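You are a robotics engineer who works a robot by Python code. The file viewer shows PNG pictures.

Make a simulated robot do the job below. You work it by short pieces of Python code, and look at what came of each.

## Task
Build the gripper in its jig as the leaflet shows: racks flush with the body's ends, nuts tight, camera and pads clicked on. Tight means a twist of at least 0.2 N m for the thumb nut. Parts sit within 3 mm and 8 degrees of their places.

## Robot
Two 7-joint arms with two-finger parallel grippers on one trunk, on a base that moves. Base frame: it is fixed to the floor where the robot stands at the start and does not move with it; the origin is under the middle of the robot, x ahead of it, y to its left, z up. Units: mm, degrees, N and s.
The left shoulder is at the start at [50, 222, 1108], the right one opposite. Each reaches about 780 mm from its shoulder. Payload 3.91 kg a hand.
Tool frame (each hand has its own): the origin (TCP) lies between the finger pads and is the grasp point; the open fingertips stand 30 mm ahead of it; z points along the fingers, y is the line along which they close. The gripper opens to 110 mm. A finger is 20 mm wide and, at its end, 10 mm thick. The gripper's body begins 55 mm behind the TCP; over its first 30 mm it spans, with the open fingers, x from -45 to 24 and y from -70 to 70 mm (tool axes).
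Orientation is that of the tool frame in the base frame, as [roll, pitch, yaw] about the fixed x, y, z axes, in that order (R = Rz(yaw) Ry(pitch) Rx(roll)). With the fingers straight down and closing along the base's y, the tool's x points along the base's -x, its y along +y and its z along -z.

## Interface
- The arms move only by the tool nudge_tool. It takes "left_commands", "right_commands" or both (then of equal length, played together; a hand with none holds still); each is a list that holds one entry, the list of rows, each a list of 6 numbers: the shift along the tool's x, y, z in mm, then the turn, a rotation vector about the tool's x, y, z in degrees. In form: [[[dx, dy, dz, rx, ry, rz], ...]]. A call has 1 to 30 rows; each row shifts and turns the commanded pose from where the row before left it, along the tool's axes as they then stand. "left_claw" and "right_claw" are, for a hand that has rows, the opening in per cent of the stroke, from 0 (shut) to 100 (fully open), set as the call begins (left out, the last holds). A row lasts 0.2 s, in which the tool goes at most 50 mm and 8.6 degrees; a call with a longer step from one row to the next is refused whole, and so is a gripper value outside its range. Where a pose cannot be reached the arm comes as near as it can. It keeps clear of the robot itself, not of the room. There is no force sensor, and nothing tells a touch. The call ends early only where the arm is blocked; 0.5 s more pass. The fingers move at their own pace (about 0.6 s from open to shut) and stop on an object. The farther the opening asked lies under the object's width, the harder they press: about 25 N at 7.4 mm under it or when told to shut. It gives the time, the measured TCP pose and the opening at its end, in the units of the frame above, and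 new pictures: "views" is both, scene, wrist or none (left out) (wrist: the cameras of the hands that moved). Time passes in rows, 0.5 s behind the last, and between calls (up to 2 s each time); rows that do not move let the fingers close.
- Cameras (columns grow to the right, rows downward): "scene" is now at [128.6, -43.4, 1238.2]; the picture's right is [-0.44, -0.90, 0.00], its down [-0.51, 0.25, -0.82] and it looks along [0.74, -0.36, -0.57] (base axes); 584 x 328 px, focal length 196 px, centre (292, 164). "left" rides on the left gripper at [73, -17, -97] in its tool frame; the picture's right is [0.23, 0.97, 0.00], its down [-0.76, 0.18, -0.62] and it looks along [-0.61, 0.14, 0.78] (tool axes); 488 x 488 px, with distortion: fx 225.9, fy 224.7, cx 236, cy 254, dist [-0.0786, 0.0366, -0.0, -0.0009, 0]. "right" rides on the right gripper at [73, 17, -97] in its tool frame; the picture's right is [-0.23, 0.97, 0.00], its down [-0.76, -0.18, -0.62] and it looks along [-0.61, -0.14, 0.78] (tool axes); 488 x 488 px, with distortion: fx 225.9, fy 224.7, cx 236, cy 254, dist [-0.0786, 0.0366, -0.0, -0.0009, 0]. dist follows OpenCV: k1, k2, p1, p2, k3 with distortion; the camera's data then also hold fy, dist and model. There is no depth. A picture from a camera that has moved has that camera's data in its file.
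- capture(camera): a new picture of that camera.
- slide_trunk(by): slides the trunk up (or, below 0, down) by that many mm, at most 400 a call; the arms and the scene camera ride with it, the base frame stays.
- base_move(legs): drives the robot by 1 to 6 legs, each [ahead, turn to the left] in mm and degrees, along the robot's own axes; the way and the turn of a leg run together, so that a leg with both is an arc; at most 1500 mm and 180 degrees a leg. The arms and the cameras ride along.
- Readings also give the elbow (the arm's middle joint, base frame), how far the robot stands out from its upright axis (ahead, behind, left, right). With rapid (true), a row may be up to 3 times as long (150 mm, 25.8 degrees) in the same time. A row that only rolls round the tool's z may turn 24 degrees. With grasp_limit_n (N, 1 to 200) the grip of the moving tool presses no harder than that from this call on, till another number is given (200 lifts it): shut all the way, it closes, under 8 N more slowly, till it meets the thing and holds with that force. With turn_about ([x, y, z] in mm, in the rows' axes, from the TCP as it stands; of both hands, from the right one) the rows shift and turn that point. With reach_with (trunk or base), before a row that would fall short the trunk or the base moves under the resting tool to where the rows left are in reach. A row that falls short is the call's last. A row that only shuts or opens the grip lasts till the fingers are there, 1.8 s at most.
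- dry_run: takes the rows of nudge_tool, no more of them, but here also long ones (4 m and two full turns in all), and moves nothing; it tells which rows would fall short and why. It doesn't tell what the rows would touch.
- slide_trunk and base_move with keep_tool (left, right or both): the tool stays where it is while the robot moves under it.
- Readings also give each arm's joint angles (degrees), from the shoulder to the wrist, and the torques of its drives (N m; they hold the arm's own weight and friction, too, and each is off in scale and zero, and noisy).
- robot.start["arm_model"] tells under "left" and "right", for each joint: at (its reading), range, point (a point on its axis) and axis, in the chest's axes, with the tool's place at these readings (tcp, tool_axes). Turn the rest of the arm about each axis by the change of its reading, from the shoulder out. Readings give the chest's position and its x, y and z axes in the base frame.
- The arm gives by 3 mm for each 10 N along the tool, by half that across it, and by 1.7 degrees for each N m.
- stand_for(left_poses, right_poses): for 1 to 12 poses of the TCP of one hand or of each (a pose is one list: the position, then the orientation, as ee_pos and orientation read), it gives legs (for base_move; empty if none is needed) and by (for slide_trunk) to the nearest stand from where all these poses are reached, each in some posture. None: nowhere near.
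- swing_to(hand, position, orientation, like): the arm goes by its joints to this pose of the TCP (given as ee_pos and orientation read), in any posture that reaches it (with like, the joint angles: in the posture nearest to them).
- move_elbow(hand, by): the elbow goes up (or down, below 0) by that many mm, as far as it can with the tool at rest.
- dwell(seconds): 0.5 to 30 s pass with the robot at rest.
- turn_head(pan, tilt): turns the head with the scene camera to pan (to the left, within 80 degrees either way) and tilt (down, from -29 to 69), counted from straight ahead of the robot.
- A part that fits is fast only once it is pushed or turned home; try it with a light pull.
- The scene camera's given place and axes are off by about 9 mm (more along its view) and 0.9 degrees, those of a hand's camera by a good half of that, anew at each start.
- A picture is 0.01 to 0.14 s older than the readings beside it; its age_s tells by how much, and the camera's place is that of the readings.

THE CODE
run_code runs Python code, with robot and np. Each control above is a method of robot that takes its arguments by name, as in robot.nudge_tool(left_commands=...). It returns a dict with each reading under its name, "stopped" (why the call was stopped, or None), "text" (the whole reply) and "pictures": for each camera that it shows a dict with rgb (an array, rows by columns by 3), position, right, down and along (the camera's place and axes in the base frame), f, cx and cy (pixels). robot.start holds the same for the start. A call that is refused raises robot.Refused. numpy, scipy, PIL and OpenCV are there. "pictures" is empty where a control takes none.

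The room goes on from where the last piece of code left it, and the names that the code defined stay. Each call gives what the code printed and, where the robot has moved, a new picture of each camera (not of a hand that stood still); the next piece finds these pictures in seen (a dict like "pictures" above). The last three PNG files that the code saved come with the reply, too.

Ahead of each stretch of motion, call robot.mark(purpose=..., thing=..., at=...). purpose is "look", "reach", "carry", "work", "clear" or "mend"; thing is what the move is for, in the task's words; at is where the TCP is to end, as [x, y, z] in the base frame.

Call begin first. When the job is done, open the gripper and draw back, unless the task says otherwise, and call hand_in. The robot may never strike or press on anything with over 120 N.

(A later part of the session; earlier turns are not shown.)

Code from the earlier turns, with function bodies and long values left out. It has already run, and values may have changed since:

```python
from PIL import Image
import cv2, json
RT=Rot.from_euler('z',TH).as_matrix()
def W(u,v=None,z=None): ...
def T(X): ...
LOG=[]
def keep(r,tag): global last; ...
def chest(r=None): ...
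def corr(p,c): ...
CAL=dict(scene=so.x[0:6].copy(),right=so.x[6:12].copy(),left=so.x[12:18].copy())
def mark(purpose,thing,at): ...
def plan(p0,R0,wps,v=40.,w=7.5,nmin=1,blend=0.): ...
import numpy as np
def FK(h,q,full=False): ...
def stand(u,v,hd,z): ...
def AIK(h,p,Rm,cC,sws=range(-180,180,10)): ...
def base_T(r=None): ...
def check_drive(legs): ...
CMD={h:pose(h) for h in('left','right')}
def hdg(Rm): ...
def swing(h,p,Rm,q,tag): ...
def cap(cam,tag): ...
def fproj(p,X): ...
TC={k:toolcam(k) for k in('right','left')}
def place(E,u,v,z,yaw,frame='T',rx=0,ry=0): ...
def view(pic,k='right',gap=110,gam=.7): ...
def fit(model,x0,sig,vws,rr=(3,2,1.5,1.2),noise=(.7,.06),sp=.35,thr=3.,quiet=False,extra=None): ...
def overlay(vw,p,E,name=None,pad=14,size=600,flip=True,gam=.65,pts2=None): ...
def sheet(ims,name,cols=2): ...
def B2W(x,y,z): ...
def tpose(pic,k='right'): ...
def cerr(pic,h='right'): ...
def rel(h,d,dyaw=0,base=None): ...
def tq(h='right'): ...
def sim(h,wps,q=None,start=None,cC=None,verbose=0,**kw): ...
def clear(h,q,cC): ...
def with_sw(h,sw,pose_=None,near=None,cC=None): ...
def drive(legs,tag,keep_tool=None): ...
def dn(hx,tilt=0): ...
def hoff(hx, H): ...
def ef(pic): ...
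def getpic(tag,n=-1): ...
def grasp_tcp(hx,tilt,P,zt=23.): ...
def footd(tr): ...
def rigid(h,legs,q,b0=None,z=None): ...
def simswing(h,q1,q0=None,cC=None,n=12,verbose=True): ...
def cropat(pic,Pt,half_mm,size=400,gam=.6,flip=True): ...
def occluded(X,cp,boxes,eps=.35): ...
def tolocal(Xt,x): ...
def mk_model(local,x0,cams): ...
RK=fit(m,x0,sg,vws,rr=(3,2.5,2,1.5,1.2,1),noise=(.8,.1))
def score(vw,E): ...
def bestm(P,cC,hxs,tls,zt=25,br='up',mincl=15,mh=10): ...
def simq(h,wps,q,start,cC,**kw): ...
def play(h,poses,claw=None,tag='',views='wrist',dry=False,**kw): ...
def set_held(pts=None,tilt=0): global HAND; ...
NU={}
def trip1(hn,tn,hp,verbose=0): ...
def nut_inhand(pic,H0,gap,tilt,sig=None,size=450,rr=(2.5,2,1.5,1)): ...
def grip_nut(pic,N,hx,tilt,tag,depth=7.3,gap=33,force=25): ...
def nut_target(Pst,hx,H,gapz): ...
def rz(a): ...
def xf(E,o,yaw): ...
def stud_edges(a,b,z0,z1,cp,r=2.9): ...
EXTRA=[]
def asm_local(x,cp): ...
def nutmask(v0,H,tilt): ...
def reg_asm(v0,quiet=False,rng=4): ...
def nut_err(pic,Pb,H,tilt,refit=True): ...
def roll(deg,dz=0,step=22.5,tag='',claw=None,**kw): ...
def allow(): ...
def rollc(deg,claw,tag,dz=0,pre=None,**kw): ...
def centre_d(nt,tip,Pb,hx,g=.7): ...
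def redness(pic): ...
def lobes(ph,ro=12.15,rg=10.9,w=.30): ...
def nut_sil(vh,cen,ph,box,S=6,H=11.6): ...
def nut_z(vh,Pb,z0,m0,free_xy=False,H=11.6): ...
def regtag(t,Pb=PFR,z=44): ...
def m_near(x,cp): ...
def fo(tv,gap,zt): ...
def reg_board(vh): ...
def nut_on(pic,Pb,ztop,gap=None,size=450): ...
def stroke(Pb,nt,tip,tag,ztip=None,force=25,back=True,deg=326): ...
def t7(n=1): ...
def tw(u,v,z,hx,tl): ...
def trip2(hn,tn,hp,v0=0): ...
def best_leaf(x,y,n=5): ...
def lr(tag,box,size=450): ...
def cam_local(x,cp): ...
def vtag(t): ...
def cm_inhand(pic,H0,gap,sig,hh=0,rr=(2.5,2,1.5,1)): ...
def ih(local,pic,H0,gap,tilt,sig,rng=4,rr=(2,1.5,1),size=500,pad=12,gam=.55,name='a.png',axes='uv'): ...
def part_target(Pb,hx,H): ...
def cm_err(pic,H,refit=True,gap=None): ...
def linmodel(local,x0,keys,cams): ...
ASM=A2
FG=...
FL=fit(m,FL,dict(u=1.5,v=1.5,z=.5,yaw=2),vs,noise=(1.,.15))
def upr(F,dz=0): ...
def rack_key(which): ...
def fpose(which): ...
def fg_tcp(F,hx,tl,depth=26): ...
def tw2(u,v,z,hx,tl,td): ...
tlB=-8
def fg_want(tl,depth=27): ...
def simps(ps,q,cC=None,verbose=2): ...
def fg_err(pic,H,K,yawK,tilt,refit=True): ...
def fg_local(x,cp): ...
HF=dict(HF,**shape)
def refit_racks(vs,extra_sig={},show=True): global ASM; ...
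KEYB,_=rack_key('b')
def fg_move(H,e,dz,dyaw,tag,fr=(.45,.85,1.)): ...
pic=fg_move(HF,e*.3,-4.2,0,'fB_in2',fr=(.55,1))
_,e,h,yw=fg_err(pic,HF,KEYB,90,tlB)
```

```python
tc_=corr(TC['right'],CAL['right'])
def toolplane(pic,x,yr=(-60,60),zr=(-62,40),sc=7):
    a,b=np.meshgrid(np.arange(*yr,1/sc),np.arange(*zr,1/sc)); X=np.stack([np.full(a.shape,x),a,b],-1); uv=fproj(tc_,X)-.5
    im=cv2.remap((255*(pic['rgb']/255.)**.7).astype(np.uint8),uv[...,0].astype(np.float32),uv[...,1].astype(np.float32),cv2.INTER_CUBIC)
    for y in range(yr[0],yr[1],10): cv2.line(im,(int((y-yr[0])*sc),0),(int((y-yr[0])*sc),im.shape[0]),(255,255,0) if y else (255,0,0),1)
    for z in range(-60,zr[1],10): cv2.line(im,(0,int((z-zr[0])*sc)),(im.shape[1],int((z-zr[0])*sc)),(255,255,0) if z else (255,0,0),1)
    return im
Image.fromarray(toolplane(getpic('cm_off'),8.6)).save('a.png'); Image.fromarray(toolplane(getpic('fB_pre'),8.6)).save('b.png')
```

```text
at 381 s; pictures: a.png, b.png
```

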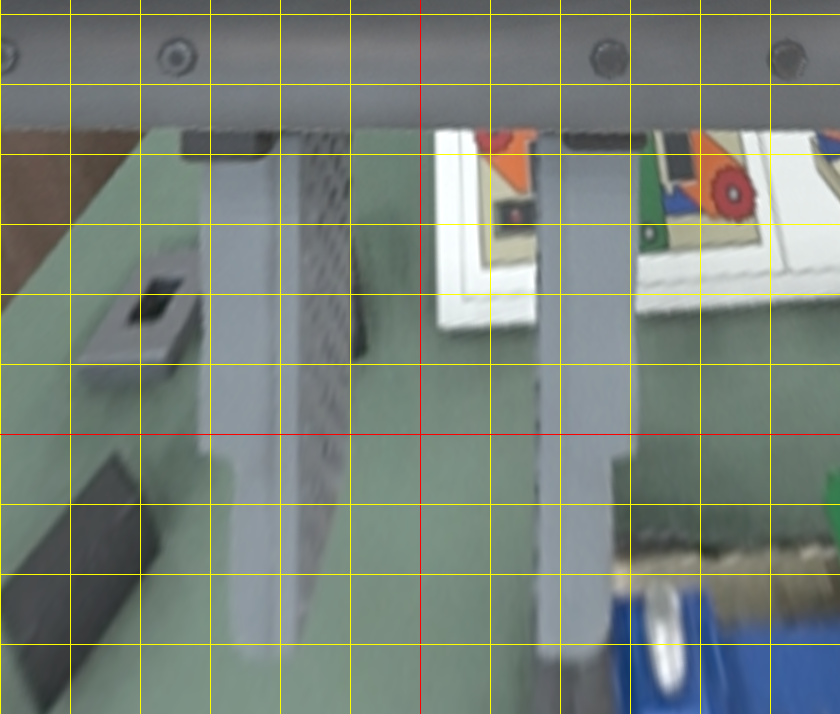

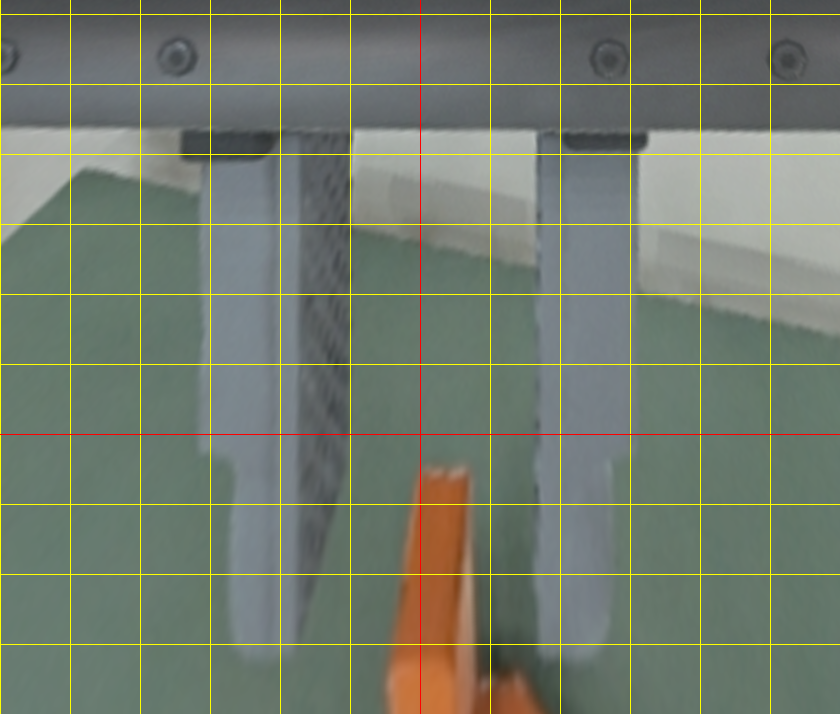

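```python
set_held()
KEYF,_=rack_key('f'); SB=T(B2W(KEYB[0],KEYB[1],45)); SF=T(B2W(KEYF[0],KEYF[1],45)); print(SB,SF)
def best(pT,Rm,cC,mincl=15):
    o=[]
    for sw,q,m in AIK('right',W(*pT),Rm,cC,range(-20,100,10)):
        if q[5]>-12 or q[1]<88 or q[0]>100: continue
        a,b,_=clear('right',q,cC); m=min(m,144-q[3]+4)
        if a>mincl: o.append((round(m),sw,round(a),round(b),q.round().astype(int).tolist()))
    return max(o) if o else None
for hd in (150,158,165,172):
    cC=stand(271,-592,hd,1231); print('heading',hd)
    for tl in (-22,-28,-34):
        print('  fL',tl,best(fg_tcp(FL,91.6,tl),dn(91.6,tl),cC),'| place',best(fg_tcp(fpose('f'),90,tl),dn(90,tl),cC))
    for nm,S in(('b',SB),('f',SF)): print('  nut',nm,[best(S+[0,0,30],dn(hx,0),cC) for hx in(-90,0)])
    for nm,P in(('pad1',[175,-210,870]),('pad2',[235,-165,870])): print('  ',nm,bestm(P,cC,range(-180,180,45),(-20,-10,0,10,20)))
```

```text
[144.9 -55.9 928.6] [106.9  75.4 928.6]
heading 150
  fL -22 None | place (19, 50, 132, 104, [-47, 121, 15, 99, 82, -52, -84])
  fL -28 None | place (18, 50, 128, 104, [-48, 121, 15, 102, 71, -54, -74])
  fL -34 None | place (18, 40, 126, 104, [-47, 129, 8, 106, 64, -50, -60])
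  nut b [(24, 50, 122, 76, [-42, 119, 10, 107, 104, -50, 85]), (24, 50, 122, 77, [-42, 119, 10, 107, 104, -50, -5])]
  nut f [(4, 30, 127, 109, [-62, 134, 11, 66, 142, -53, 48]), (4, 30, 127, 110, [-62, 134, 11, 66, 142, -53, -42])]
   pad1 (22, -135, -20, 50, 35, 50, [-44, 108, -3, 128, 81, -26, 148])
   pad2 (16, -135, 0, 60, 17, 12, [-27, 100, -15, 132, 66, -54, 156])
heading 158
  fL -22 None | place (44, 70, 84, 104, [-18, 98, -4, 104, 69, -66, -88])
  fL -28 None | place (40, 70, 79, 104, [-18, 98, -4, 108, 60, -68, -81])
  fL -34 None | place (37, 80, 41, 104, [-6, 89, -12, 111, 47, -77, -80])
  nut b [(36, 80, 45, 76, [85, 94, -101, 112, 84, -75, 87]), (36, 80, 45, 77, [85, 94, -101, 112, 84, -75, -3])]
  nut f [(16, 40, 127, 109, [-50, 119, 6, 74, 128, -54, 53]), (16, 40, 127, 110, [-50, 119, 6, 74, 128, -54, -37])]
   pad1 (26, -90, -20, 40, 55, 36, [-39, 114, -13, 124, 109, -31, 86])
   pad2 (15, -135, 0, 60, 16, 12, [53, 104, -97, 135, 62, -54, 153])
heading 165
  fL -22 None | place (40, 80, 54, 104, [86, 102, -101, 108, 63, -73, -92])
  fL -28 None | place (36, 80, 48, 104, [89, 103, -106, 112, 55, -74, -87])
  fL -34 None | place (33, 80, 41, 104, [94, 103, -113, 115, 46, -76, -81])
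  nut b [(33, 80, 46, 76, [88, 106, -105, 115, 83, -75, 85]), (33, 80, 46, 77, [88, 106, -105, 115, 83, -75, -5])]
  nut f [(47, 60, 108, 109, [-19, 100, -11, 78, 107, -63, 60]), (47, 60, 108, 110, [-19, 100, -11, 78, 107, -63, -30])]
   pad1 (25, -45, -20, 40, 55, 62, [-39, 114, -13, 125, 101, -43, 58])
   pad2 (13, -135, 0, 0, 31, 12, [-38, 131, -44, 137, 0, -16, -122])
heading 172
  fL -22 None | place (34, 70, 87, 104, [68, 113, -91, 111, 67, -65, -91])
  fL -28 None | place (34, 70, 82, 104, [69, 113, -94, 114, 57, -66, -84])
  fL -34 (42, 50, 63, 40, [-13, 89, -29, 47, 91, -32, -130]) | place (30, 80, 42, 104, [92, 115, -111, 118, 45, -74, -84])
  nut b [(30, 70, 77, 76, [71, 117, -96, 118, 87, -66, 83]), (30, 70, 77, 77, [71, 117, -96, 118, 87, -66, -7])]
  nut f [(45, 70, 87, 109, [67, 102, -89, 81, 98, -69, 60]), (45, 70, 87, 110, [67, 102, -89, 81, 98, -69, -30])]
   pad1 (22, -45, -20, 20, 55, 62, [-35, 123, -32, 128, 110, -25, 51])
   pad2 (12, -135, 0, -20, 31, 12, [-46, 133, -53, 138, -42, -24, -79])
at 381 s; pictures: none, as the robot has not moved
```

```python
def lst(pT,Rm,cC,mincl=15,sws=range(0,100,15)):
    o=[]
    for sw,q,m in AIK('right',W(*pT),Rm,cC,sws):
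        if q[5]>-8 or q[0]>100 or q[1]<45: continue
        a,b,_=clear('right',q,cC)
        if a>mincl and b>8: o.append((round(m),sw,round(a),round(b),q.round().astype(int).tolist()))
    return o
for hd in (158,165,172):
  for z in (1231,1170):
    cC=stand(271,-592,hd,z); print('heading',hd,z)
    for tl in (-22,-28,-34):
        o=lst(fg_tcp(FL,91.6,tl),dn(91.6,tl),cC); print('  fL',tl,[(a[1],a[0],a[2]) for a in o],max(o) if o else '')
    for nm in('n3','n4'):
        P=[NU[nm]['u'],NU[nm]['v'],861]; res=[]
        for tl in range(8,44,4):
            oo=[]
            for hx in range(30,150,15):
                o=lst(grasp_tcp(hx,-tl,P,29.5),dn(hx,-tl),cC); oo+=[(min(a[0],a[2],a[3]+5,a[4][3]-5),hx,a) for a in o]
            if oo: res.append((tl,max(oo)))
        for r_ in res[:3]: print('  ',nm,r_)
```

```text
heading 158 1231
  fL -22 [] 
  fL -28 [(30, 3, 71), (45, 21, 71), (60, 25, 68), (75, 26, 59), (90, 25, 51)] (26, 75, 59, 40, [64, 63, -85, 25, 86, -48, -146])
  fL -34 [(45, 16, 63), (60, 40, 52), (75, 40, 34), (90, 38, 20)] (40, 75, 34, 40, [59, 69, -80, 38, 72, -43, -132])
   n3 (16, (24, 60, (25, 90, 25, 19, [-38, 70, 35, 33, 76, -61, -147])))
   n3 (20, (24, 45, (28, 90, 24, 20, [-38, 70, 34, 37, 67, -62, -124])))
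   n3 (24, (24, 45, (24, 90, 29, 27, [-42, 68, 38, 44, 61, -61, -118])))
   n4 (32, (8, 90, (8, 30, 18, 26, [-29, 84, -32, 30, 156, -27, 164])))
   n4 (36, (18, 105, (22, 60, 18, 32, [-35, 74, 3, 24, 142, -34, 138])))
   n4 (40, (25, 105, (28, 90, 25, 30, [-37, 65, 35, 30, 108, -34, 144])))
heading 158 1170
  fL -22 [(45, 13, 64), (60, 14, 61), (75, 15, 57), (90, 15, 55)] (15, 90, 55, 40, [75, 61, -78, 15, 81, -62, -157])
  fL -28 [(60, 24, 38), (75, 31, 23)] (31, 75, 23, 40, [79, 71, -96, 37, 84, -54, -141])
  fL -34 [(60, 20, 26)] (20, 60, 26, 40, [96, 73, -127, 47, 86, -44, -128])
   n3 (12, (17, 60, (19, 45, 17, 15, [75, 98, -120, 33, 126, -58, -153])))
   n3 (16, (24, 60, (29, 60, 35, 19, [87, 104, -118, 43, 104, -57, -143])))
   n3 (20, (29, 60, (34, 45, 43, 24, [61, 105, -108, 51, 113, -46, -138])))
   n4 (32, (15, 105, (15, 90, 21, 34, [-51, 71, 50, 34, 99, -48, 156])))
   n4 (36, (16, 105, (24, 0, 16, 32, [-7, 96, -83, 40, -140, -32, 114])))
   n4 (40, (21, 105, (36, 0, 21, 31, [0, 97, -90, 45, -128, -29, 101])))
heading 165 1231
  fL -22 [] 
  fL -28 [(45, 21, 71), (60, 29, 69), (75, 29, 54), (90, 27, 43)] (29, 75, 54, 40, [45, 76, -65, 34, 83, -47, -143])
  fL -34 [(45, 13, 63), (60, 43, 58), (75, 41, 36), (90, 38, 19)] (43, 60, 58, 40, [59, 80, -93, 44, 83, -37, -129])
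   n3 (16, (5, 60, (5, 60, 16, 19, [-61, 71, 30, 26, 109, -53, -154])))
   n3 (20, (10, 60, (10, 90, 20, 24, [-56, 61, 54, 38, 73, -57, -145])))
   n3 (24, (12, 45, (12, 90, 15, 27, [-54, 61, 51, 41, 63, -59, -122])))
   n4 (36, (1, 90, (1, 60, 17, 24, [-60, 67, 29, 33, 120, -27, 171])))
heading 165 1170
  fL -22 [(45, 3, 71), (60, 19, 61), (75, 20, 50), (90, 20, 42)] (20, 90, 42, 40, [58, 76, -61, 29, 78, -63, -152])
  fL -28 [(15, 6, 71), (30, 7, 71), (45, 4, 64), (75, 32, 24)] (32, 75, 24, 40, [65, 83, -82, 43, 83, -53, -140])
  fL -34 [(0, 1, 63), (15, 12, 63), (30, 17, 63), (45, 18, 59), (60, 6, 32)] (18, 45, 59, 40, [-48, 102, 3, 52, 98, -36, -128])
   n3 (16, (19, 60, (21, 45, 19, 19, [79, 109, -125, 39, 122, -52, -151])))
   n3 (20, (29, 60, (29, 75, 29, 24, [99, 118, -116, 47, 86, -58, -141])))
   n3 (24, (29, 60, (29, 60, 40, 29, [85, 118, -118, 54, 93, -48, -134])))
   n4 (36, (8, 90, (8, 30, 20, 24, [71, 108, -132, 45, 156, -21, 163])))
   n4 (40, (16, 105, (16, 60, 23, 30, [100, 117, -131, 39, 140, -31, 140])))
heading 172 1231
  fL -22 [(30, 8, 78), (45, 10, 78), (60, 12, 78), (75, 12, 78), (90, 12, 78)] (12, 90, 78, 40, [26, 75, -29, 19, 80, -56, -160])
  fL -28 [(45, 26, 71), (60, 28, 71), (75, 28, 60), (90, 26, 47)] (28, 75, 60, 40, [-7, 80, -12, 37, 82, -47, -144])
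  fL -34 [(15, 3, 63), (30, 7, 63), (45, 8, 63), (60, 34, 63), (75, 37, 42), (90, 36, 24)] (37, 75, 42, 40, [-29, 79, 9, 47, 71, -42, -132])
   n3 (24, (3, 90, (3, 90, 17, 29, [-63, 51, 64, 33, 90, -50, 167])))
   n3 (28, (6, 75, (6, 45, 34, 37, [94, 123, -141, 46, 117, -29, -164])))
   n3 (32, (15, 75, (15, 60, 37, 39, [99, 130, -132, 51, 92, -29, -152])))
heading 172 1170
  fL -22 [(15, 6, 78), (30, 12, 78), (45, 14, 78), (75, 19, 55), (90, 19, 44)] (19, 90, 44, 40, [1, 83, -3, 33, 78, -63, -153])
  fL -28 [(15, 14, 71), (30, 23, 71), (45, 28, 71), (60, 30, 50), (75, 4, 30)] (30, 60, 50, 40, [44, 94, -75, 46, 97, -47, -142])
  fL -34 [(15, 27, 63), (30, 38, 63), (45, 42, 63), (60, 42, 39)] (42, 60, 39, 40, [60, 97, -92, 54, 85, -41, -130])
   n3 (20, (6, 90, (6, 30, 16, 29, [80, 118, -141, 36, 155, -45, 158])))
   n3 (24, (22, 60, (22, 60, 24, 29, [88, 125, -120, 49, 97, -48, -141])))
   n3 (28, (22, 60, (22, 45, 22, 29, [77, 124, -125, 55, 103, -37, -134])))
at 381 s; pictures: none, as the robot has not moved
```

```python
p0=T(CMD['right'][0]); mark('clear','finger',W(p0[0]-8,p0[1],1060))
ps=[CMD['right'],rel('right',[0,0,.8]),rel('right',[0,0,14]),rel('right',[-1,0,42]),rel('right',[-5,0,70]),rel('right',[-8,0,82])]
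pic=play('right',ps,claw=30/1.1,tag='fB_off',grasp_limit_n=25)['pictures']['right']
def fg_on(pic,which,gap=None,size=600,free=dict(u=.7,v=.7,z=.5,yaw=2,rx=2,ry=2)):
    """pose of a mounted finger, with its tilt"""
    F0=dict(fpose(which),rx=0,ry=0); v0=view(pic,gap=gap or last['right_finger_gap']); vh=reg_asm(v0,quiet=True); cp=tolocal(T(vh['p']['position']),F0)
    E,B_=fg_local(F0,cp); E=E[~occluded(E[:,:3],cp,B_)]; m=lambda x,i=0:place(E,x['u'],x['v'],x['z'],x['yaw'],rx=x['rx'],ry=x['ry'])
    F=fit(m,F0,free,[vh],noise=None,rr=(4,3,2,1.5,1)); fg_on.img=overlay(vh,vh['p'],m(F),None,size=size,pts2=m(F0)[::2]); fg_on.vh=vh
    print('finger',which,'offset',[round(F[k]-F0[k],2) for k in('u','v','z','yaw','rx','ry')]); return F
def fing_extra(which):
    def f(x,cp):
        yaw,o=(90,[x['rxb'],x['rb'],x['rz']]) if which=='b' else (-90,[x['rxf'],x['rf'],x['rz']]); k=rz(yaw)@np.array([RK['ks'],RK['kt'],RK['hz']])+o; B_=[]
        for b in[(-11,15,-11,11,-.5,8),(0,24,-4,22,-.5,8),(12,33.5,7,32,-.5,8),(21,34,8.5,31.5,0,66)]:
            c=np.array([[b[0],b[2],b[4]],[b[1],b[3],b[5]]])@rz(yaw).T+k; B_.append((c[:,0].min(),c[:,0].max(),c[:,1].min(),c[:,1].max(),c[0,2],c[1,2]))
        return None,B_
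    return f
EXTRA.append(fing_extra('b'))
Fb1=fg_on(pic,'b'); sheet([fg_on.img,overlay(fg_on.vh,fg_on.vh['p'],reg_asm.E,None,size=600)],'a.png')
```

```text
right t=382.3 T=[ 114.4  -31.5 1059.3] err=[-1.7 -1.2 -1.1] rot=[ 0.2 -0.1 -0. ] gap=30.2 elbow=[ 335.3 -157.4 1331.2] q=[-32, 114, 18, 98, 105, -80, -22] stop=None
u=144.17(0.13) v=-55.74(0.10) z=917.91(0.46) yaw=89.28(0.33) rx=-5.45(0.31) ry=-2.33(0.34)
  n/med [(76, 0.3)] 
finger b offset [np.float64(-0.72), np.float64(0.13), np.float64(0.31), np.float64(-0.72), np.float64(-5.45), np.float64(-2.33)]
at 382 s; pictures: scene, right, a.png
```

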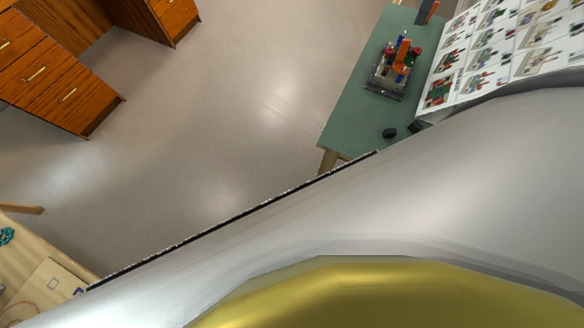

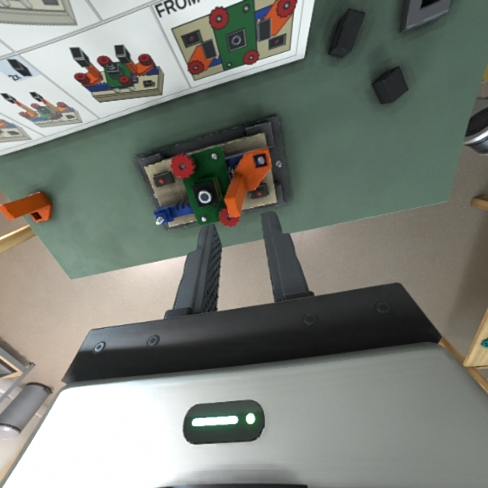

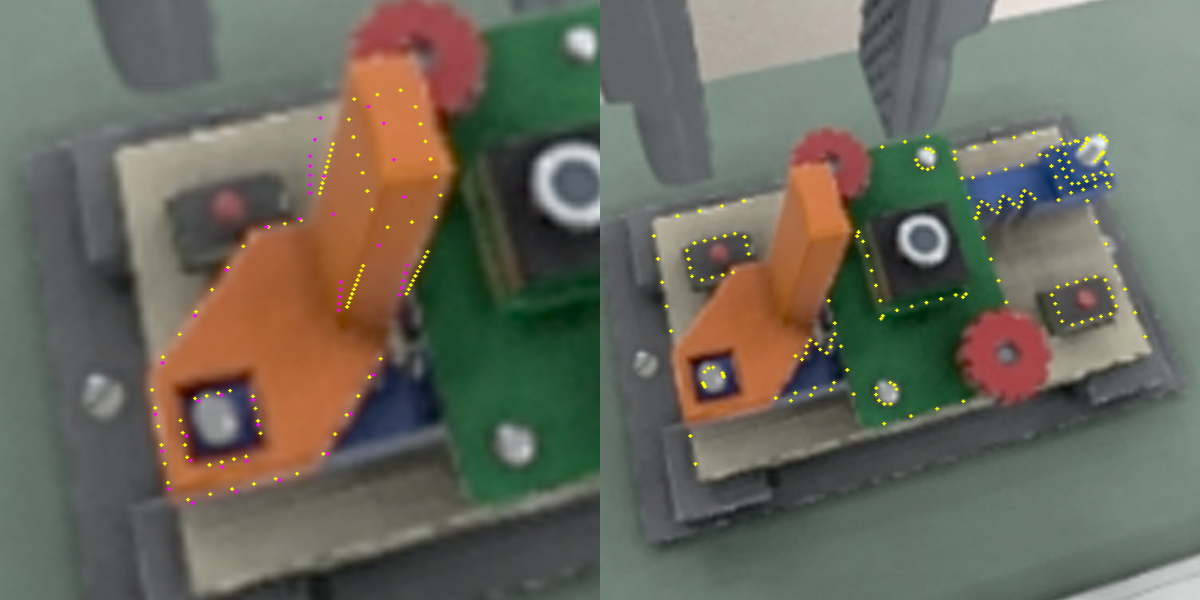

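```python
def fg_on(pic,which,gap=None,size=600,free=dict(u=.7,v=.7,z=.8,yaw=2,rx=2,ry=2),init=None,search=True,vh=None):
    F0=dict(fpose(which),rx=0,ry=0)
    if vh is None: vh=reg_asm(view(pic,gap=gap or last['right_finger_gap']),quiet=True)
    cp=tolocal(T(vh['p']['position']),F0)
    E,B_=fg_local(F0,cp); E=E[~occluded(E[:,:3],cp,B_)]; m=lambda x,i=0:place(E,x['u'],x['v'],x['z'],x['yaw'],rx=x['rx'],ry=x['ry'])
    F1=dict(F0,**(init or {}))
    if search:
        s_=-1 if which=='b' else 1; _,a,b=max((score(vh,m(dict(F1,rx=s_*a,ry=s_*b))),s_*a,s_*b) for a in np.arange(-2,11,.7) for b in np.arange(-2,11,.7)); F1.update(rx=a,ry=b)
    F=fit(m,F1,free,[vh],noise=None,rr=(2,1.5,1)); fg_on.img=overlay(vh,vh['p'],m(F),None,size=size); fg_on.vh=vh
    print('finger',which,'offset',[round(float(F[k]-F0[k]),2) for k in('u','v','z','yaw','rx','ry')]); return F
Fb1=fg_on(pic,'b'); Image.fromarray(fg_on.img).save('a.png')
b0=base_T(); print(b0); tx,ty=271,-592.5
hd1=np.degrees(np.arctan2(b0[1]-ty,b0[0]-tx))%360; dist=np.hypot(b0[0]-tx,b0[1]-ty)
legs=[[0,round(hd1-b0[2],1)],[-round(dist,1),0],[0,round(158-hd1,1)]]; print(legs)
tr=check_drive(legs); print([d.min() for d in footd(tr)]); psE,cCE=rigid('right',legs,np.array(last['right_joint angles'],float))
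print([(e['tag'],np.round(T(np.r_[e['r']['robot x, y, heading'][:2],0])[:2],1).tolist(),e['r']['robot x, y, heading'][2]) for e in LOG if e['tag'] in('base5','base6','base7','turn2','turn3') and e['cam']=='right'])
```

```text
u=143.96(0.13) v=-55.42(0.11) z=920.29(0.63) yaw=88.63(0.31) rx=-8.59(0.26) ry=-8.69(0.28)
  n/med [(90, 0.29)] 
finger b offset [-0.94, 0.45, 2.7, -1.37, -8.59, -8.69]
(np.float64(133.62297633148899), np.float64(-626.4462468530835), np.float64(141.9590809802824))
[[0, np.float64(51.9)], [np.float64(-141.5), 0], [0, np.float64(-35.9)]]
end [ 271.  -592.6  158. ] wheel/knee-legs 80 hips-top 79 arms 145 maxu 271.0035997571786
[np.float64(328.1872650099529), np.float64(359.43768142284335)]
 rigid: arm 145 hand 171 end [  88.  -25. 1060.] hx 15 elbow [ 333.  -87. 1331.]
[('base5', [221.6, -588.3], -177.4), ('base6', [272.7, -589.7], 133.5), ('turn2', [270.5, -592.9], 151.2), ('base7', [134.3, -625.4], 134.0), ('turn3', [137.6, -625.9], 125.4)]
at 382 s; pictures: a.png
```

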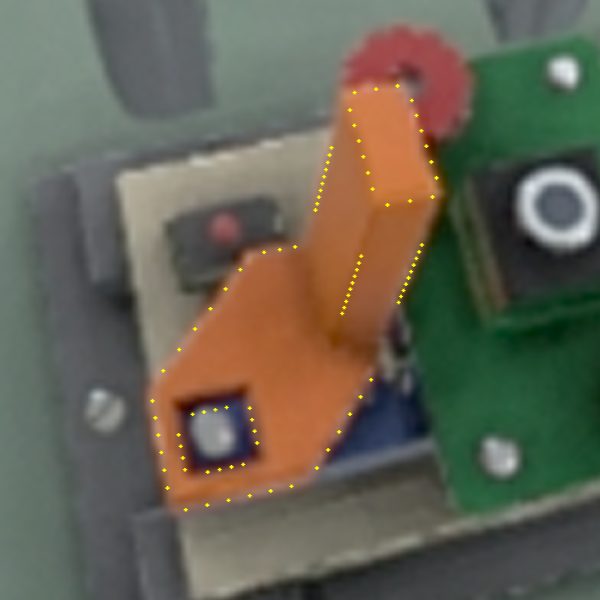

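```python
tlL=-31; hxL=FL['yaw']+180; gL=fg_tcp(FL,hxL,tlL,24); print(gL,hxL)
mark('reach','finger',W(*gL))
pic=drive([[float(a),float(b)] for a,b in legs],'base8')
```

```text
[165.9 264.6 917.7] 91.64409968497345
None [ 268.4 -593.9  157.7]
right t=387.8 T=[  88.4  -26.  1059.1] err=[ 0. -1. -0.] rot=[ 0.1 -0.3 -0. ] gap=30.2 elbow=[ 332.9  -90.  1331.6] q=[-32, 114, 18, 97, 106, -79, -22] stop=None
at 388 s; pictures: scene, right, left
```

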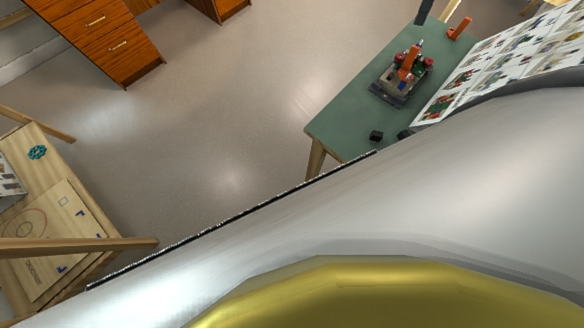

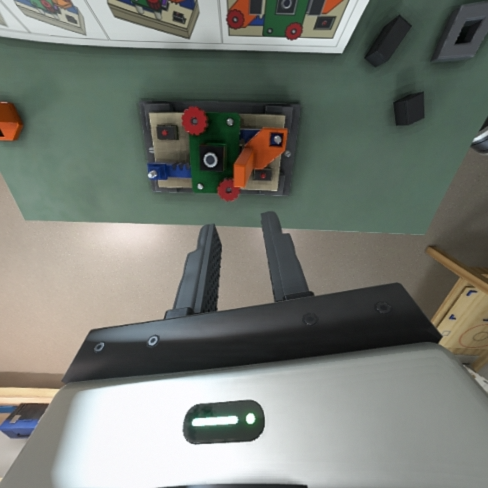

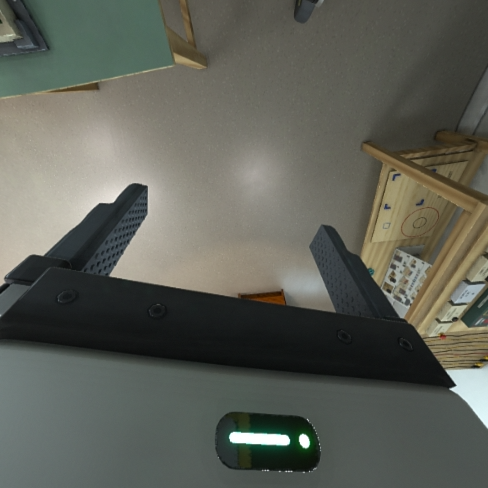

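```python
Fb2=fg_on(pic,'b'); print(fg_on.vh['d']); Image.fromarray(fg_on.img).save('a.png')
qn=np.array(last['right_joint angles'],float); cC=chest(); print(cC[0],base_T())
for tl in (-28,-31,-34):
    gL=fg_tcp(FL,hxL,tl,24); zax=dn(hxL,tl)[:,2]@RT; pre=gL-zax*38+[0,0,6]
    print(tl,gL.round(1),pre.round(1)); print('  pre',lst(pre,dn(hxL,tl),cC,sws=range(20,100,10))); print('  at ',lst(gL,dn(hxL,tl),cC,sws=range(20,100,10)))
    wps=[tw(140,120,1040,60,tl*.6),tw(*pre,hxL,tl)]
    q,i=simq('right',wps,qn,CMD['right'],cC); print('  rows',q.round().tolist(),i)
    q,i=simq('right',[tw(*gL,hxL,tl)],q,wps[-1],cC); print('  rows',q.round().tolist(),i)
```

```text
u=144.32(0.11) v=-55.70(0.13) z=918.42(0.67) yaw=89.54(0.39) rx=-7.92(0.22) ry=-4.84(0.34)
  n/med [(76, 0.32)] 
finger b offset [-0.58, 0.17, 0.83, -0.46, -7.92, -4.84]
[-0.1  0.6 -0.7  0.2]
[ 503.7 -875.7 1233.6] (np.float64(268.4360185581316), np.float64(-593.9177417291544), np.float64(157.69075129046522))
-28 [165.9 265.3 918.4] [166.4 247.5 958. ]
  pre [(7, 50, 89, 59, [100, 70, -140, 45, 102, -43, -135]), (24, 60, 74, 59, [91, 72, -123, 45, 92, -47, -134]), (38, 70, 57, 59, [79, 74, -102, 45, 83, -50, -134]), (37, 80, 41, 59, [66, 74, -80, 45, 75, -54, -135]), (35, 90, 27, 59, [54, 72, -59, 45, 66, -58, -137])]
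  at  [(4, 30, 73, 41, [81, 59, -143, 23, 134, -39, -152]), (16, 40, 73, 41, [78, 60, -131, 23, 123, -41, -150]), (23, 50, 73, 41, [75, 61, -118, 23, 112, -43, -149]), (24, 60, 71, 41, [71, 62, -105, 23, 101, -45, -148]), (24, 70, 66, 41, [67, 62, -91, 23, 91, -47, -148]), (24, 80, 61, 41, [62, 62, -78, 23, 82, -49, -148]), (23, 90, 57, 41, [59, 62, -65, 23, 72, -51, -149])]
  rows [-66.0, 116.0, 9.0, 48.0, 119.0, -33.0, -134.0] {'arm': 107, 'hand': 63, 'err': np.float64(27.3), 'jm': 0, 'j6': 33, 'j4': 96, 'dq': 31, 'sw': 31}
  rows [-66.0, 118.0, 2.0, 48.0, 119.0, -24.0, -129.0] {'arm': 94, 'hand': 58, 'err': np.float64(76.7), 'jm': 0, 'j6': 24, 'j4': 48, 'dq': 5, 'sw': 23}
-31 [165.9 264.6 917.7] [166.5 245.1 956.2]
  pre [(22, 60, 70, 59, [93, 74, -125, 51, 86, -44, -127]), (44, 70, 53, 59, [78, 76, -102, 51, 77, -48, -128]), (43, 80, 34, 59, [61, 76, -76, 51, 69, -53, -129]), (40, 90, 17, 59, [47, 74, -53, 51, 62, -56, -132])]
  at  [(12, 40, 69, 41, [82, 63, -135, 32, 115, -36, -141]), (26, 50, 70, 41, [78, 65, -121, 32, 104, -38, -140]), (33, 60, 61, 41, [72, 66, -106, 32, 94, -41, -139]), (33, 70, 52, 41, [65, 66, -91, 32, 84, -44, -139]), (32, 80, 44, 41, [59, 66, -75, 32, 75, -47, -140]), (31, 90, 37, 41, [53, 65, -60, 32, 66, -49, -141])]
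  rows [-66.0, 121.0, -2.0, 52.0, 130.0, -26.0, -135.0] {'arm': 102, 'hand': 59, 'err': np.float64(3.1), 'jm': 0, 'j6': 26, 'j4': 96, 'dq': 26, 'sw': 19}
  rows [-66.0, 124.0, -15.0, 49.0, 130.0, -16.0, -124.0] {'arm': 89, 'hand': 52, 'err': np.float64(101.1), 'jm': 0, 'j6': 16, 'j4': 49, 'dq': 7, 'sw': 5}
-34 [165.9 264.  916.8] [166.6 242.8 954.3]
  pre [(1, 20, 99, 58, [-65, 121, -2, 55, 118, -24, -125]), (0, 30, 99, 58, [-66, 116, 8, 55, 106, -28, -121]), (20, 60, 67, 58, [94, 76, -127, 55, 79, -42, -120]), (47, 70, 48, 58, [76, 77, -100, 55, 71, -47, -122]), (48, 80, 29, 58, [56, 77, -71, 55, 64, -51, -124])]
  at  [(9, 40, 65, 41, [85, 65, -138, 37, 106, -32, -132]), (24, 50, 65, 41, [79, 67, -123, 37, 95, -35, -131]), (41, 60, 55, 41, [72, 68, -106, 37, 86, -38, -131]), (40, 70, 43, 41, [64, 68, -89, 37, 77, -42, -132]), (39, 80, 32, 41, [55, 68, -72, 37, 69, -45, -133]), (37, 90, 24, 41, [48, 66, -56, 37, 60, -48, -135])]
  rows [-66.0, 116.0, 9.0, 55.0, 105.0, -29.0, -120.0] {'arm': 99, 'hand': 58, 'err': np.float64(0.0), 'jm': 0, 'j6': 29, 'j4': 96, 'dq': 13, 'sw': 31}
  rows [-66.0, 120.0, -4.0, 48.0, 105.0, -19.0, -109.0] {'arm': 90, 'hand': 51, 'err': np.float64(103.4), 'jm': 0, 'j6': 19, 'j4': 52, 'dq': 8, 'sw': 17}
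at 388 s; pictures: a.png
```

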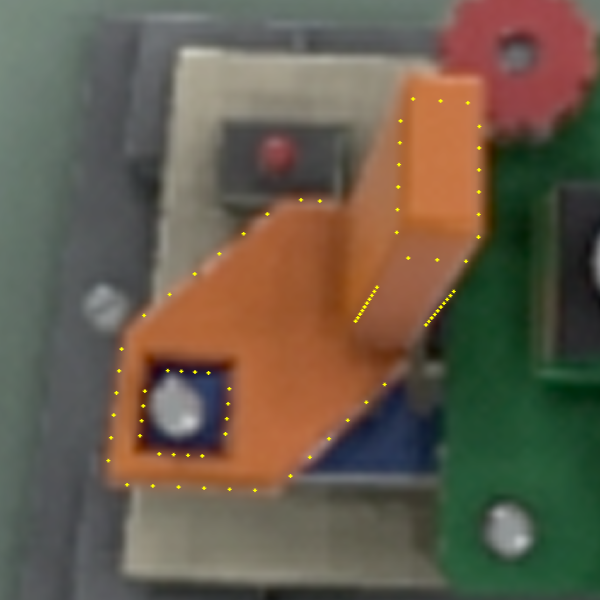

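```python
tlL=-31; gL=fg_tcp(FL,hxL,tlL,24); zax=dn(hxL,tlL)[:,2]@RT; pre=gL-zax*38+[0,0,8]; Pp=tw(*pre,hxL,tlL)
for sw in (62,70):
    qs=with_sw('right',sw,Pp,near=np.array([78,76,-102,51,77,-48,-128.])); print(qs.round()); simswing('right',qs,n=10)
qs=with_sw('right',66,Pp,near=np.array([78,76,-102,51,77,-48,-128.]))
qg,i=simq('right',[tw(*gL,hxL,tlL)],qs,Pp,cC); print(qg.round(),i)
gF=fg_tcp(fpose('f'),90,tlL,24); print(gF)
wb=[tw(gL[0],gL[1]-8,gL[2]+45,hxL,tlL),tw(140,150,1010,90,tlL),tw(gF[0],gF[1],gF[2]+30,90,tlL),tw(*gF,90,tlL)]
sim('right',wb,q=qg,start=tw(*gL,hxL,tlL),verbose=2)
print(lst(gF,dn(90,tlL),cC,sws=range(20,100,10)))
```

```text
[  91.   75. -122.   51.   84.  -45. -127.]
   [88, -25, 1058] [0.14, 0.04, -0.99] el [332, -88, 1330] 145 185
   [121, 28, 1056] [0.08, 0.07, -0.99] el [363, -91, 1323] 137 147
   [156, 70, 1044] [0.03, 0.1, -0.99] el [388, -93, 1309] 125 104
   [186, 100, 1021] [-0.01, 0.12, -0.99] el [405, -93, 1289] 104 62
   [208, 122, 992] [-0.03, 0.13, -0.99] el [413, -93, 1267] 75 26
   [219, 137, 962] [-0.04, 0.15, -0.99] el [413, -91, 1245] 49 2
   [220, 150, 935] [-0.04, 0.18, -0.98] el [404, -87, 1227] 32 -1
   [211, 165, 916] [-0.04, 0.23, -0.97] el [388, -83, 1214] 26 1
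   [197, 184, 912] [-0.03, 0.3, -0.95] el [368, -79, 1209] 31 10
   [181, 211, 925] [-0.02, 0.39, -0.92] el [346, -75, 1213] 46 29
   [166, 245, 958] [-0.01, 0.51, -0.86] el [325, -72, 1226] 68 60
 swing: arm 26 hand -1 minz 912
[  79.   76. -102.   51.   77.  -49. -128.]
   [88, -25, 1058] [0.14, 0.04, -0.99] el [332, -88, 1330] 145 185
   [116, 28, 1059] [0.07, 0.08, -0.99] el [361, -90, 1323] 137 152
   [148, 71, 1051] [0.03, 0.12, -0.99] el [384, -92, 1310] 126 114
   [177, 105, 1035] [-0.0, 0.15, -0.99] el [401, -93, 1292] 111 77
   [200, 131, 1012] [-0.02, 0.18, -0.98] el [410, -92, 1271] 86 44
   [214, 150, 985] [-0.03, 0.21, -0.98] el [411, -91, 1250] 62 20
   [218, 166, 961] [-0.04, 0.24, -0.97] el [405, -88, 1232] 42 9
   [213, 181, 942] [-0.03, 0.28, -0.96] el [392, -84, 1217] 32 12
   [201, 198, 932] [-0.03, 0.34, -0.94] el [375, -80, 1208] 30 16
   [185, 219, 937] [-0.02, 0.42, -0.91] el [354, -76, 1206] 38 32
   [166, 245, 958] [-0.01, 0.51, -0.86] el [332, -73, 1212] 54 60
 swing: arm 30 hand 9 minz 932
[  74.   65. -110.   32.   96.  -40. -139.] {'arm': 61, 'hand': 40, 'err': np.float64(0.0), 'jm': 33, 'j6': 40, 'j4': 43, 'dq': 11, 'sw': 57}
[127.   39.5 980. ]
   [166, 263, 927] [76, 67, -112, 35, 94, -41, -137] sw 58 el [291, -74, 1196] cl 64 45 e 0.0
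   [164, 249, 959] [86, 74, -114, 48, 83, -46, -129] sw 65 el [322, -72, 1219] cl 64 62 e 0.0
   [157, 221, 979] [93, 80, -115, 62, 73, -53, -119] sw 71 el [351, -74, 1230] cl 63 78 e 0.0
   [149, 186, 994] [97, 84, -114, 75, 65, -60, -111] sw 76 el [373, -79, 1232] cl 60 92 e 0.0
   [141, 151, 1006] [100, 87, -113, 85, 61, -66, -105] sw 80 el [388, -82, 1232] cl 59 105 e 0.0
   [136, 114, 1010] [101, 90, -112, 95, 58, -71, -99] sw 82 el [399, -86, 1230] cl 56 111 e 0.0
   [131, 76, 1010] [101, 91, -112, 103, 56, -76, -92] sw 83 el [406, -88, 1229] cl 54 115 e 0.0
   [128, 47, 1001] [100, 91, -113, 109, 54, -77, -86] sw 82 el [407, -88, 1228] cl 52 114 e 0.0
   [127, 40, 980] [97, 90, -115, 110, 52, -75, -83] sw 79 el [401, -87, 1228] cl 49 104 e 0.0
 sim: arm 49 hand 45 err 0.0 jm 32 elbow_u 407 sw 79 q [97, 90, -115, 110, 52, -75, -83]
[(10, 20, 132, 105, [-36, 137, -19, 110, 67, -32, -53]), (18, 30, 132, 105, [-33, 129, -15, 110, 66, -40, -58]), (26, 40, 132, 105, [-30, 121, -12, 110, 64, -47, -63]), (34, 50, 132, 105, [-27, 113, -9, 110, 62, -55, -68]), (42, 60, 107, 105, [-24, 105, -5, 110, 59, -62, -73]), (45, 70, 78, 105, [-21, 97, -2, 110, 55, -69, -78]), (40, 80, 46, 105, [-7, 89, -10, 110, 51, -75, -83])]
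at 388 s; pictures: none, as the robot has not moved
```

```python
def swingstats(q1,q0=None,cC=None,n=14):
    q0=np.array(last['right_joint angles'],float) if q0 is None else q0; cC=cC or chest(); ma=mh=1e9; P_=[]
    for s in np.linspace(0,1,n+1):
        q=q0+s*(q1-q0); a,b,E=clear('right',q,cC); p_,R_=FK('right',q); P_.append(T(cC[0]+cC[1]@p_)); ma=min(ma,a); mh=min(mh,b)
    P_=np.array(P_); d=P_[-1]-P_[0]; d/=np.linalg.norm(d); dev=np.linalg.norm((P_-P_[0])-np.outer((P_-P_[0])@d,d),axis=1).max()
    return round(ma),round(mh),round(P_[:,2].min()),round(dev)
res=[]
for pT in [(150,225,1000),(140,200,1030),(130,170,1050),(160,240,985)]:
    for m_,sw,a,b,q in lst(np.array(pT,float),dn(hxL,tlL),cC,sws=range(60,100,5)):
        q=np.array(q,float); st=swingstats(q); qg,i=simq('right',[Pp,tw(*gL,hxL,tlL)],q,tw(*pT,hxL,tlL),cC)
        print(pT,sw,q.astype(int).tolist(),st,'->',qg.round().astype(int).tolist(),i['arm'],i['jm'],i['err'])
```

```text
(150, 225, 1000) 60 [-61, 106, 32, 61, 84, -49, -120] (98, 99, 1002, 35) -> [-66, 111, 12, 56, 96, -27, -116] 77 0 82.2
(150, 225, 1000) 75 [94, 79, -110, 61, 72, -56, -122] (45, 36, 969, 81) -> [74, 65, -110, 32, 96, -40, -139] 61 33 0.0
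(150, 225, 1000) 80 [80, 80, -93, 61, 68, -59, -123] (45, 45, 981, 68) -> [67, 66, -94, 32, 86, -43, -139] 48 33 0.0
(150, 225, 1000) 85 [66, 80, -75, 61, 65, -61, -124] (42, 55, 992, 60) -> [59, 66, -76, 32, 75, -46, -140] 35 32 0.0
(150, 225, 1000) 90 [54, 79, -58, 61, 61, -63, -126] (34, 68, 1003, 54) -> [53, 65, -59, 32, 65, -49, -141] 22 31 0.0
(150, 225, 1000) 95 [45, 77, -45, 61, 57, -66, -127] (22, 73, 1002, 53) -> [48, 63, -46, 32, 57, -52, -143] 13 29 0.0
(140, 200, 1030) 60 [-41, 107, 14, 71, 82, -52, -114] (115, 119, 1030, 22) -> [-66, 116, 5, 46, 102, -24, -115] 94 0 110.4
(140, 200, 1030) 65 [-44, 104, 22, 71, 78, -55, -115] (105, 123, 1034, 24) -> [-66, 116, 5, 46, 102, -24, -115] 94 0 110.4
(140, 200, 1030) 70 [-50, 101, 32, 71, 75, -58, -116] (93, 120, 1031, 29) -> [-66, 116, 5, 46, 102, -24, -115] 94 0 110.4
(140, 200, 1030) 75 [-60, 99, 45, 71, 71, -61, -117] (83, 115, 1028, 35) -> [-66, 116, 5, 46, 102, -24, -115] 85 0 110.5
(140, 200, 1030) 85 [82, 83, -89, 71, 64, -66, -119] (55, 70, 1012, 68) -> [66, 66, -92, 32, 85, -44, -139] 46 33 0.0
(140, 200, 1030) 90 [60, 82, -63, 71, 61, -69, -121] (45, 84, 1023, 57) -> [55, 65, -65, 32, 69, -48, -141] 26 31 0.0
(140, 200, 1030) 95 [45, 81, -44, 71, 57, -71, -122] (34, 96, 1033, 46) -> [48, 63, -46, 32, 57, -52, -143] 12 29 0.0
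(130, 170, 1050) 60 [-28, 109, 4, 80, 80, -55, -108] (129, 142, 1050, 14) -> [-66, 116, 1, 52, 107, -22, -117] 75 0 82.6
(130, 170, 1050) 65 [-29, 105, 9, 80, 77, -58, -109] (115, 139, 1049, 13) -> [-66, 123, -11, 47, 124, -17, -121] 96 0 113.8
(130, 170, 1050) 70 [-32, 102, 16, 80, 74, -62, -109] (105, 138, 1051, 15) -> [-66, 117, 2, 47, 105, -23, -115] 89 0 100.6
(130, 170, 1050) 75 [-38, 99, 25, 80, 70, -65, -111] (93, 133, 1047, 19) -> [-66, 124, -15, 48, 129, -16, -123] 89 0 105.0
(130, 170, 1050) 80 [-50, 97, 41, 80, 67, -68, -112] (83, 139, 1049, 26) -> [-66, 124, -15, 49, 129, -16, -123] 83 0 104.5
(130, 170, 1050) 90 [67, 85, -69, 80, 61, -74, -115] (55, 93, 1039, 58) -> [58, 66, -72, 32, 73, -47, -140] 32 32 0.0
(130, 170, 1050) 95 [42, 83, -40, 80, 57, -76, -117] (40, 112, 1048, 43) -> [47, 63, -42, 32, 55, -52, -143] 9 29 0.0
(160, 240, 985) 70 [93, 77, -115, 55, 78, -51, -126] (37, 16, 944, 83) -> [75, 65, -114, 32, 99, -40, -139] 65 31 0.0
(160, 240, 985) 75 [83, 78, -100, 55, 74, -54, -127] (40, 29, 962, 72) -> [69, 66, -100, 32, 90, -42, -139] 53 33 0.0
(160, 240, 985) 80 [72, 78, -85, 55, 70, -56, -128] (39, 40, 972, 65) -> [63, 66, -86, 32, 81, -45, -139] 42 33 0.0
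(160, 240, 985) 85 [62, 77, -71, 55, 66, -58, -129] (34, 49, 978, 62) -> [57, 66, -71, 32, 73, -47, -140] 32 32 0.0
(160, 240, 985) 90 [52, 77, -57, 55, 62, -60, -130] (28, 53, 986, 55) -> [52, 64, -57, 32, 65, -50, -141] 21 31 0.0
(160, 240, 985) 95 [45, 75, -46, 55, 58, -62, -131] (18, 59, 984, 57) -> [48, 63, -46, 32, 58, -52, -143] 13 29 0.0
at 388 s; pictures: none, as the robot has not moved
```

```python
Pq=tw(152,228,1000,hxL,tlL); qs=with_sw('right',80,Pq,near=np.array([80,80,-93,61,68,-59,-123.])); print(qs.round(),swingstats(qs))
swing('right',*Pq,qs,'fL_sw'); pic=cap('right','fL_sw')
v=view(pic,gap=30); m=mk_model(fg_local,FL,[T(v['p']['position'])])
F1=fit(m,FL,dict(u=2,v=2,z=1,yaw=1.5),[v],noise=None); overlay(v,v['p'],m(F1),'a.png',size=600); cerr(pic)
```

```text
[  80.   80.  -92.   60.   69.  -58. -124.] (45, 47, 981, 68)
right t=391.9 T=[ 153.1  228.5 1000.5] err=[1.1 0.5 0.5] rot=[-0.3  0.1  0.1] gap=30.2 elbow=[ 348.6  -73.1 1213. ] q=[73, 79, -83, 60, 67, -60, -125] stop=None
u=142.61(0.10) v=299.53(0.12) z=857.67(0.65) yaw=-88.16(0.25)
  n/med [(72, 0.13)] 
  true-cmd [-0.83, 1.3, -0.35] [-0.24, 0.15, 0.08]
at 392 s; pictures: scene, right, a.png
```

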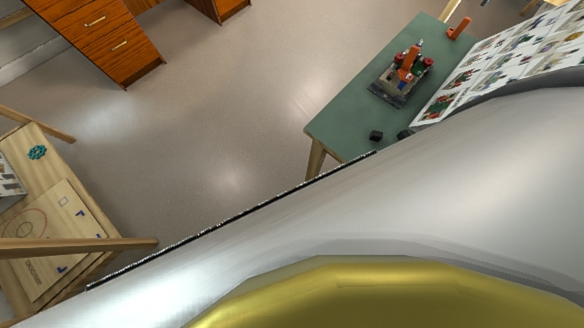

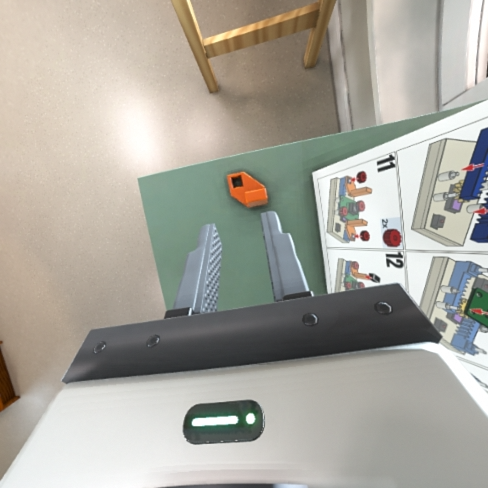

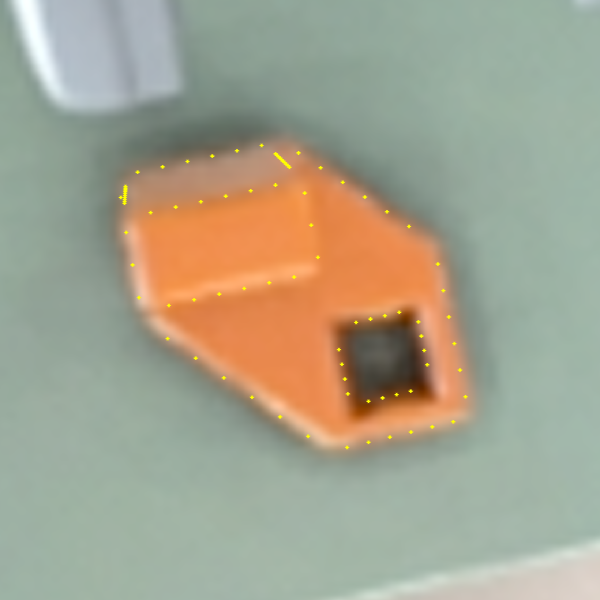

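```python
F1['z']=856.3; hxL=F1['yaw']+180; off=T(tpose(pic)[0])-T(CMD['right'][0])
gL=fg_tcp(F1,hxL,tlL,24)-off*.7; pre=gL-zax*30+[0,0,8]; wps=[tw(*pre,hxL,tlL),tw(*gL,hxL,tlL)]
q,i=simq('right',wps,np.array(last['right_joint angles'],float),CMD['right'],chest()); print(gL,q.round(),i)
ps=plan(*CMD['right'],wps,22,7,1,.5); print([T(p).round().astype(int).tolist() for p,_ in ps]); t=play('right',ps,dry=True)
if 'every row' in t and i['arm']>25:
    pic=play('right',ps,claw=38/1.1,tag='fL_at')['pictures']['right']
    F0=dict(FG,u=0,v=0,z=0,yaw=180); t_=fg_tcp(F0,0,tlL,24); H0=dict(F0,u=-t_[0],v=-t_[1],z=-t_[2]); print({k:round(H0[k],1) for k in 'uvz'})
    HL=ih(fg_local,pic,H0,38,tlL,dict(u=1.5,v=1.5,z=1,yaw=1),rng=3,gam=.7)
```

```text
[164.3 263.4 918.9] [  63.   66.  -85.   33.   80.  -45. -139.] {'arm': 41, 'hand': 42, 'err': np.float64(0.0), 'jm': 33, 'j6': 45, 'j4': 58, 'dq': 8, 'sw': 74}
[[154, 231, 992], [159, 238, 976], [163, 245, 960], [165, 252, 943], [164, 260, 927], [164, 263, 919]]
every row is in reach
right t=393.5 T=[163.9 264.1 920.9] err=[-0.4  0.7  2. ] rot=[-0.3  0.1 -0.1] gap=38.4 elbow=[ 293.1  -77.6 1176.1] q=[64, 66, -87, 32, 82, -45, -139] stop=None
{'u': np.float64(35.8), 'v': np.float64(20.0), 'z': np.float64(-62.4)}
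u=36.40(0.06) v=19.06(0.08) z=-63.40(0.38) yaw=180.52(0.18)
  n/med [(86, 0.18)]
at 393 s; pictures: scene, right, a.png
```

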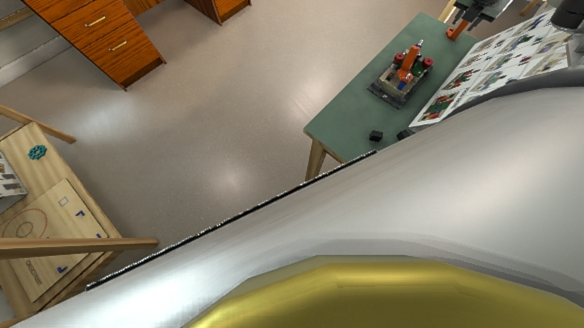

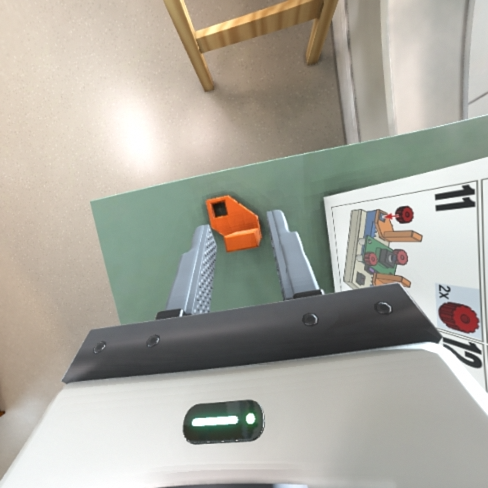

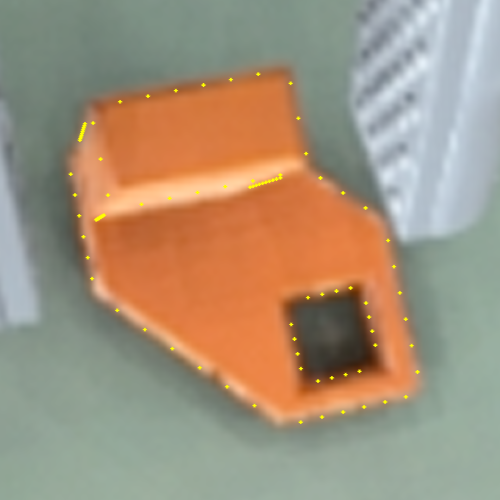

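```python
dd=rz(hxL)@np.array([0,-1.0,0])
pic=play('right',[rel('right',dd)]*3,claw=0,tag='fL_grip',grasp_limit_n=200)['pictures']['right']
HL=ih(fg_local,pic,dict(HL,v=20.2),last['right_finger_gap'],tlL,dict(u=1.,v=1.,z=1,yaw=1),rng=2,gam=.7)
hold_pts=[np.array([HL['u'],HL['v'],HL['z']])+rz(HL['yaw'])@np.array(p) for p in[(-10,-10,-6),(-10,10,-6),(14,-10,-6),(32,8,-6),(32,31,-6),(13,31,-6)]]; set_held(hold_pts,tlL)
KEYF,_=rack_key('f'); hxf=(-90-HL['yaw']+ASM['yaw'])%360; tg=part_target(KEYF+[0,0,6.5+20+5],hxf,HL); p0=T(CMD['right'][0]); print(tg,hxf)
wb=[tw(p0[0],p0[1]-2,p0[2]+25,hxL,tlL),tw(148,200,1000,91,tlL),tw(tg[0]+2,tg[1]+40,tg[2]+12,hxf,tlL),tw(*tg,hxf,tlL)]
qq=sim('right',wb+[tw(tg[0],tg[1],tg[2]-26,hxf,tlL)],verbose=2)
```

```text
right t=394.2 T=[164.6 263.2 919.7] err=[-0.7 -0.3  0.8] rot=[ 0.  -0.3 -0.1] gap=19.0 elbow=[ 293.1  -77.6 1176.1] q=[64, 66, -87, 32, 81, -45, -139] stop=None
u=36.27(0.09) v=20.15(0.12) z=-62.70(0.53) yaw=179.96(0.34)
  n/med [(42, 0.17)] 
[ 127.1   39.1 1005.2] 89.99470091553002
   [165, 263, 928] [65, 68, -88, 36, 80, -46, -137] sw 73 el [302, -74, 1183] cl 47 46 e 0.0
   [161, 245, 958] [70, 75, -89, 51, 73, -51, -128] sw 75 el [332, -72, 1204] cl 46 65 e 0.0
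   [153, 218, 983] [74, 81, -89, 64, 67, -57, -120] sw 79 el [357, -74, 1216] cl 50 83 e 0.0
   [146, 187, 1000] [75, 84, -88, 75, 63, -63, -113] sw 81 el [375, -78, 1224] cl 53 97 e 0.0
   [140, 151, 1007] [76, 87, -88, 85, 60, -67, -106] sw 82 el [390, -81, 1228] cl 56 106 e 0.0
   [135, 114, 1012] [76, 90, -88, 95, 58, -72, -99] sw 82 el [400, -84, 1231] cl 57 114 e 0.0
   [130, 78, 1013] [76, 91, -88, 103, 56, -76, -92] sw 83 el [405, -86, 1232] cl 57 118 e 0.0
   [128, 48, 1001] [75, 91, -89, 109, 54, -77, -86] sw 81 el [406, -86, 1231] cl 55 114 e 0.0
   [127, 39, 979] [73, 90, -91, 110, 51, -75, -82] sw 79 el [401, -85, 1229] cl 49 104 e 0.0
 sim: arm 45 hand 46 err 0.0 jm 35 elbow_u 406 sw 79 q [73, 90, -91, 110, 51, -75, -82]
at 394 s; pictures: scene, right, a.png
```

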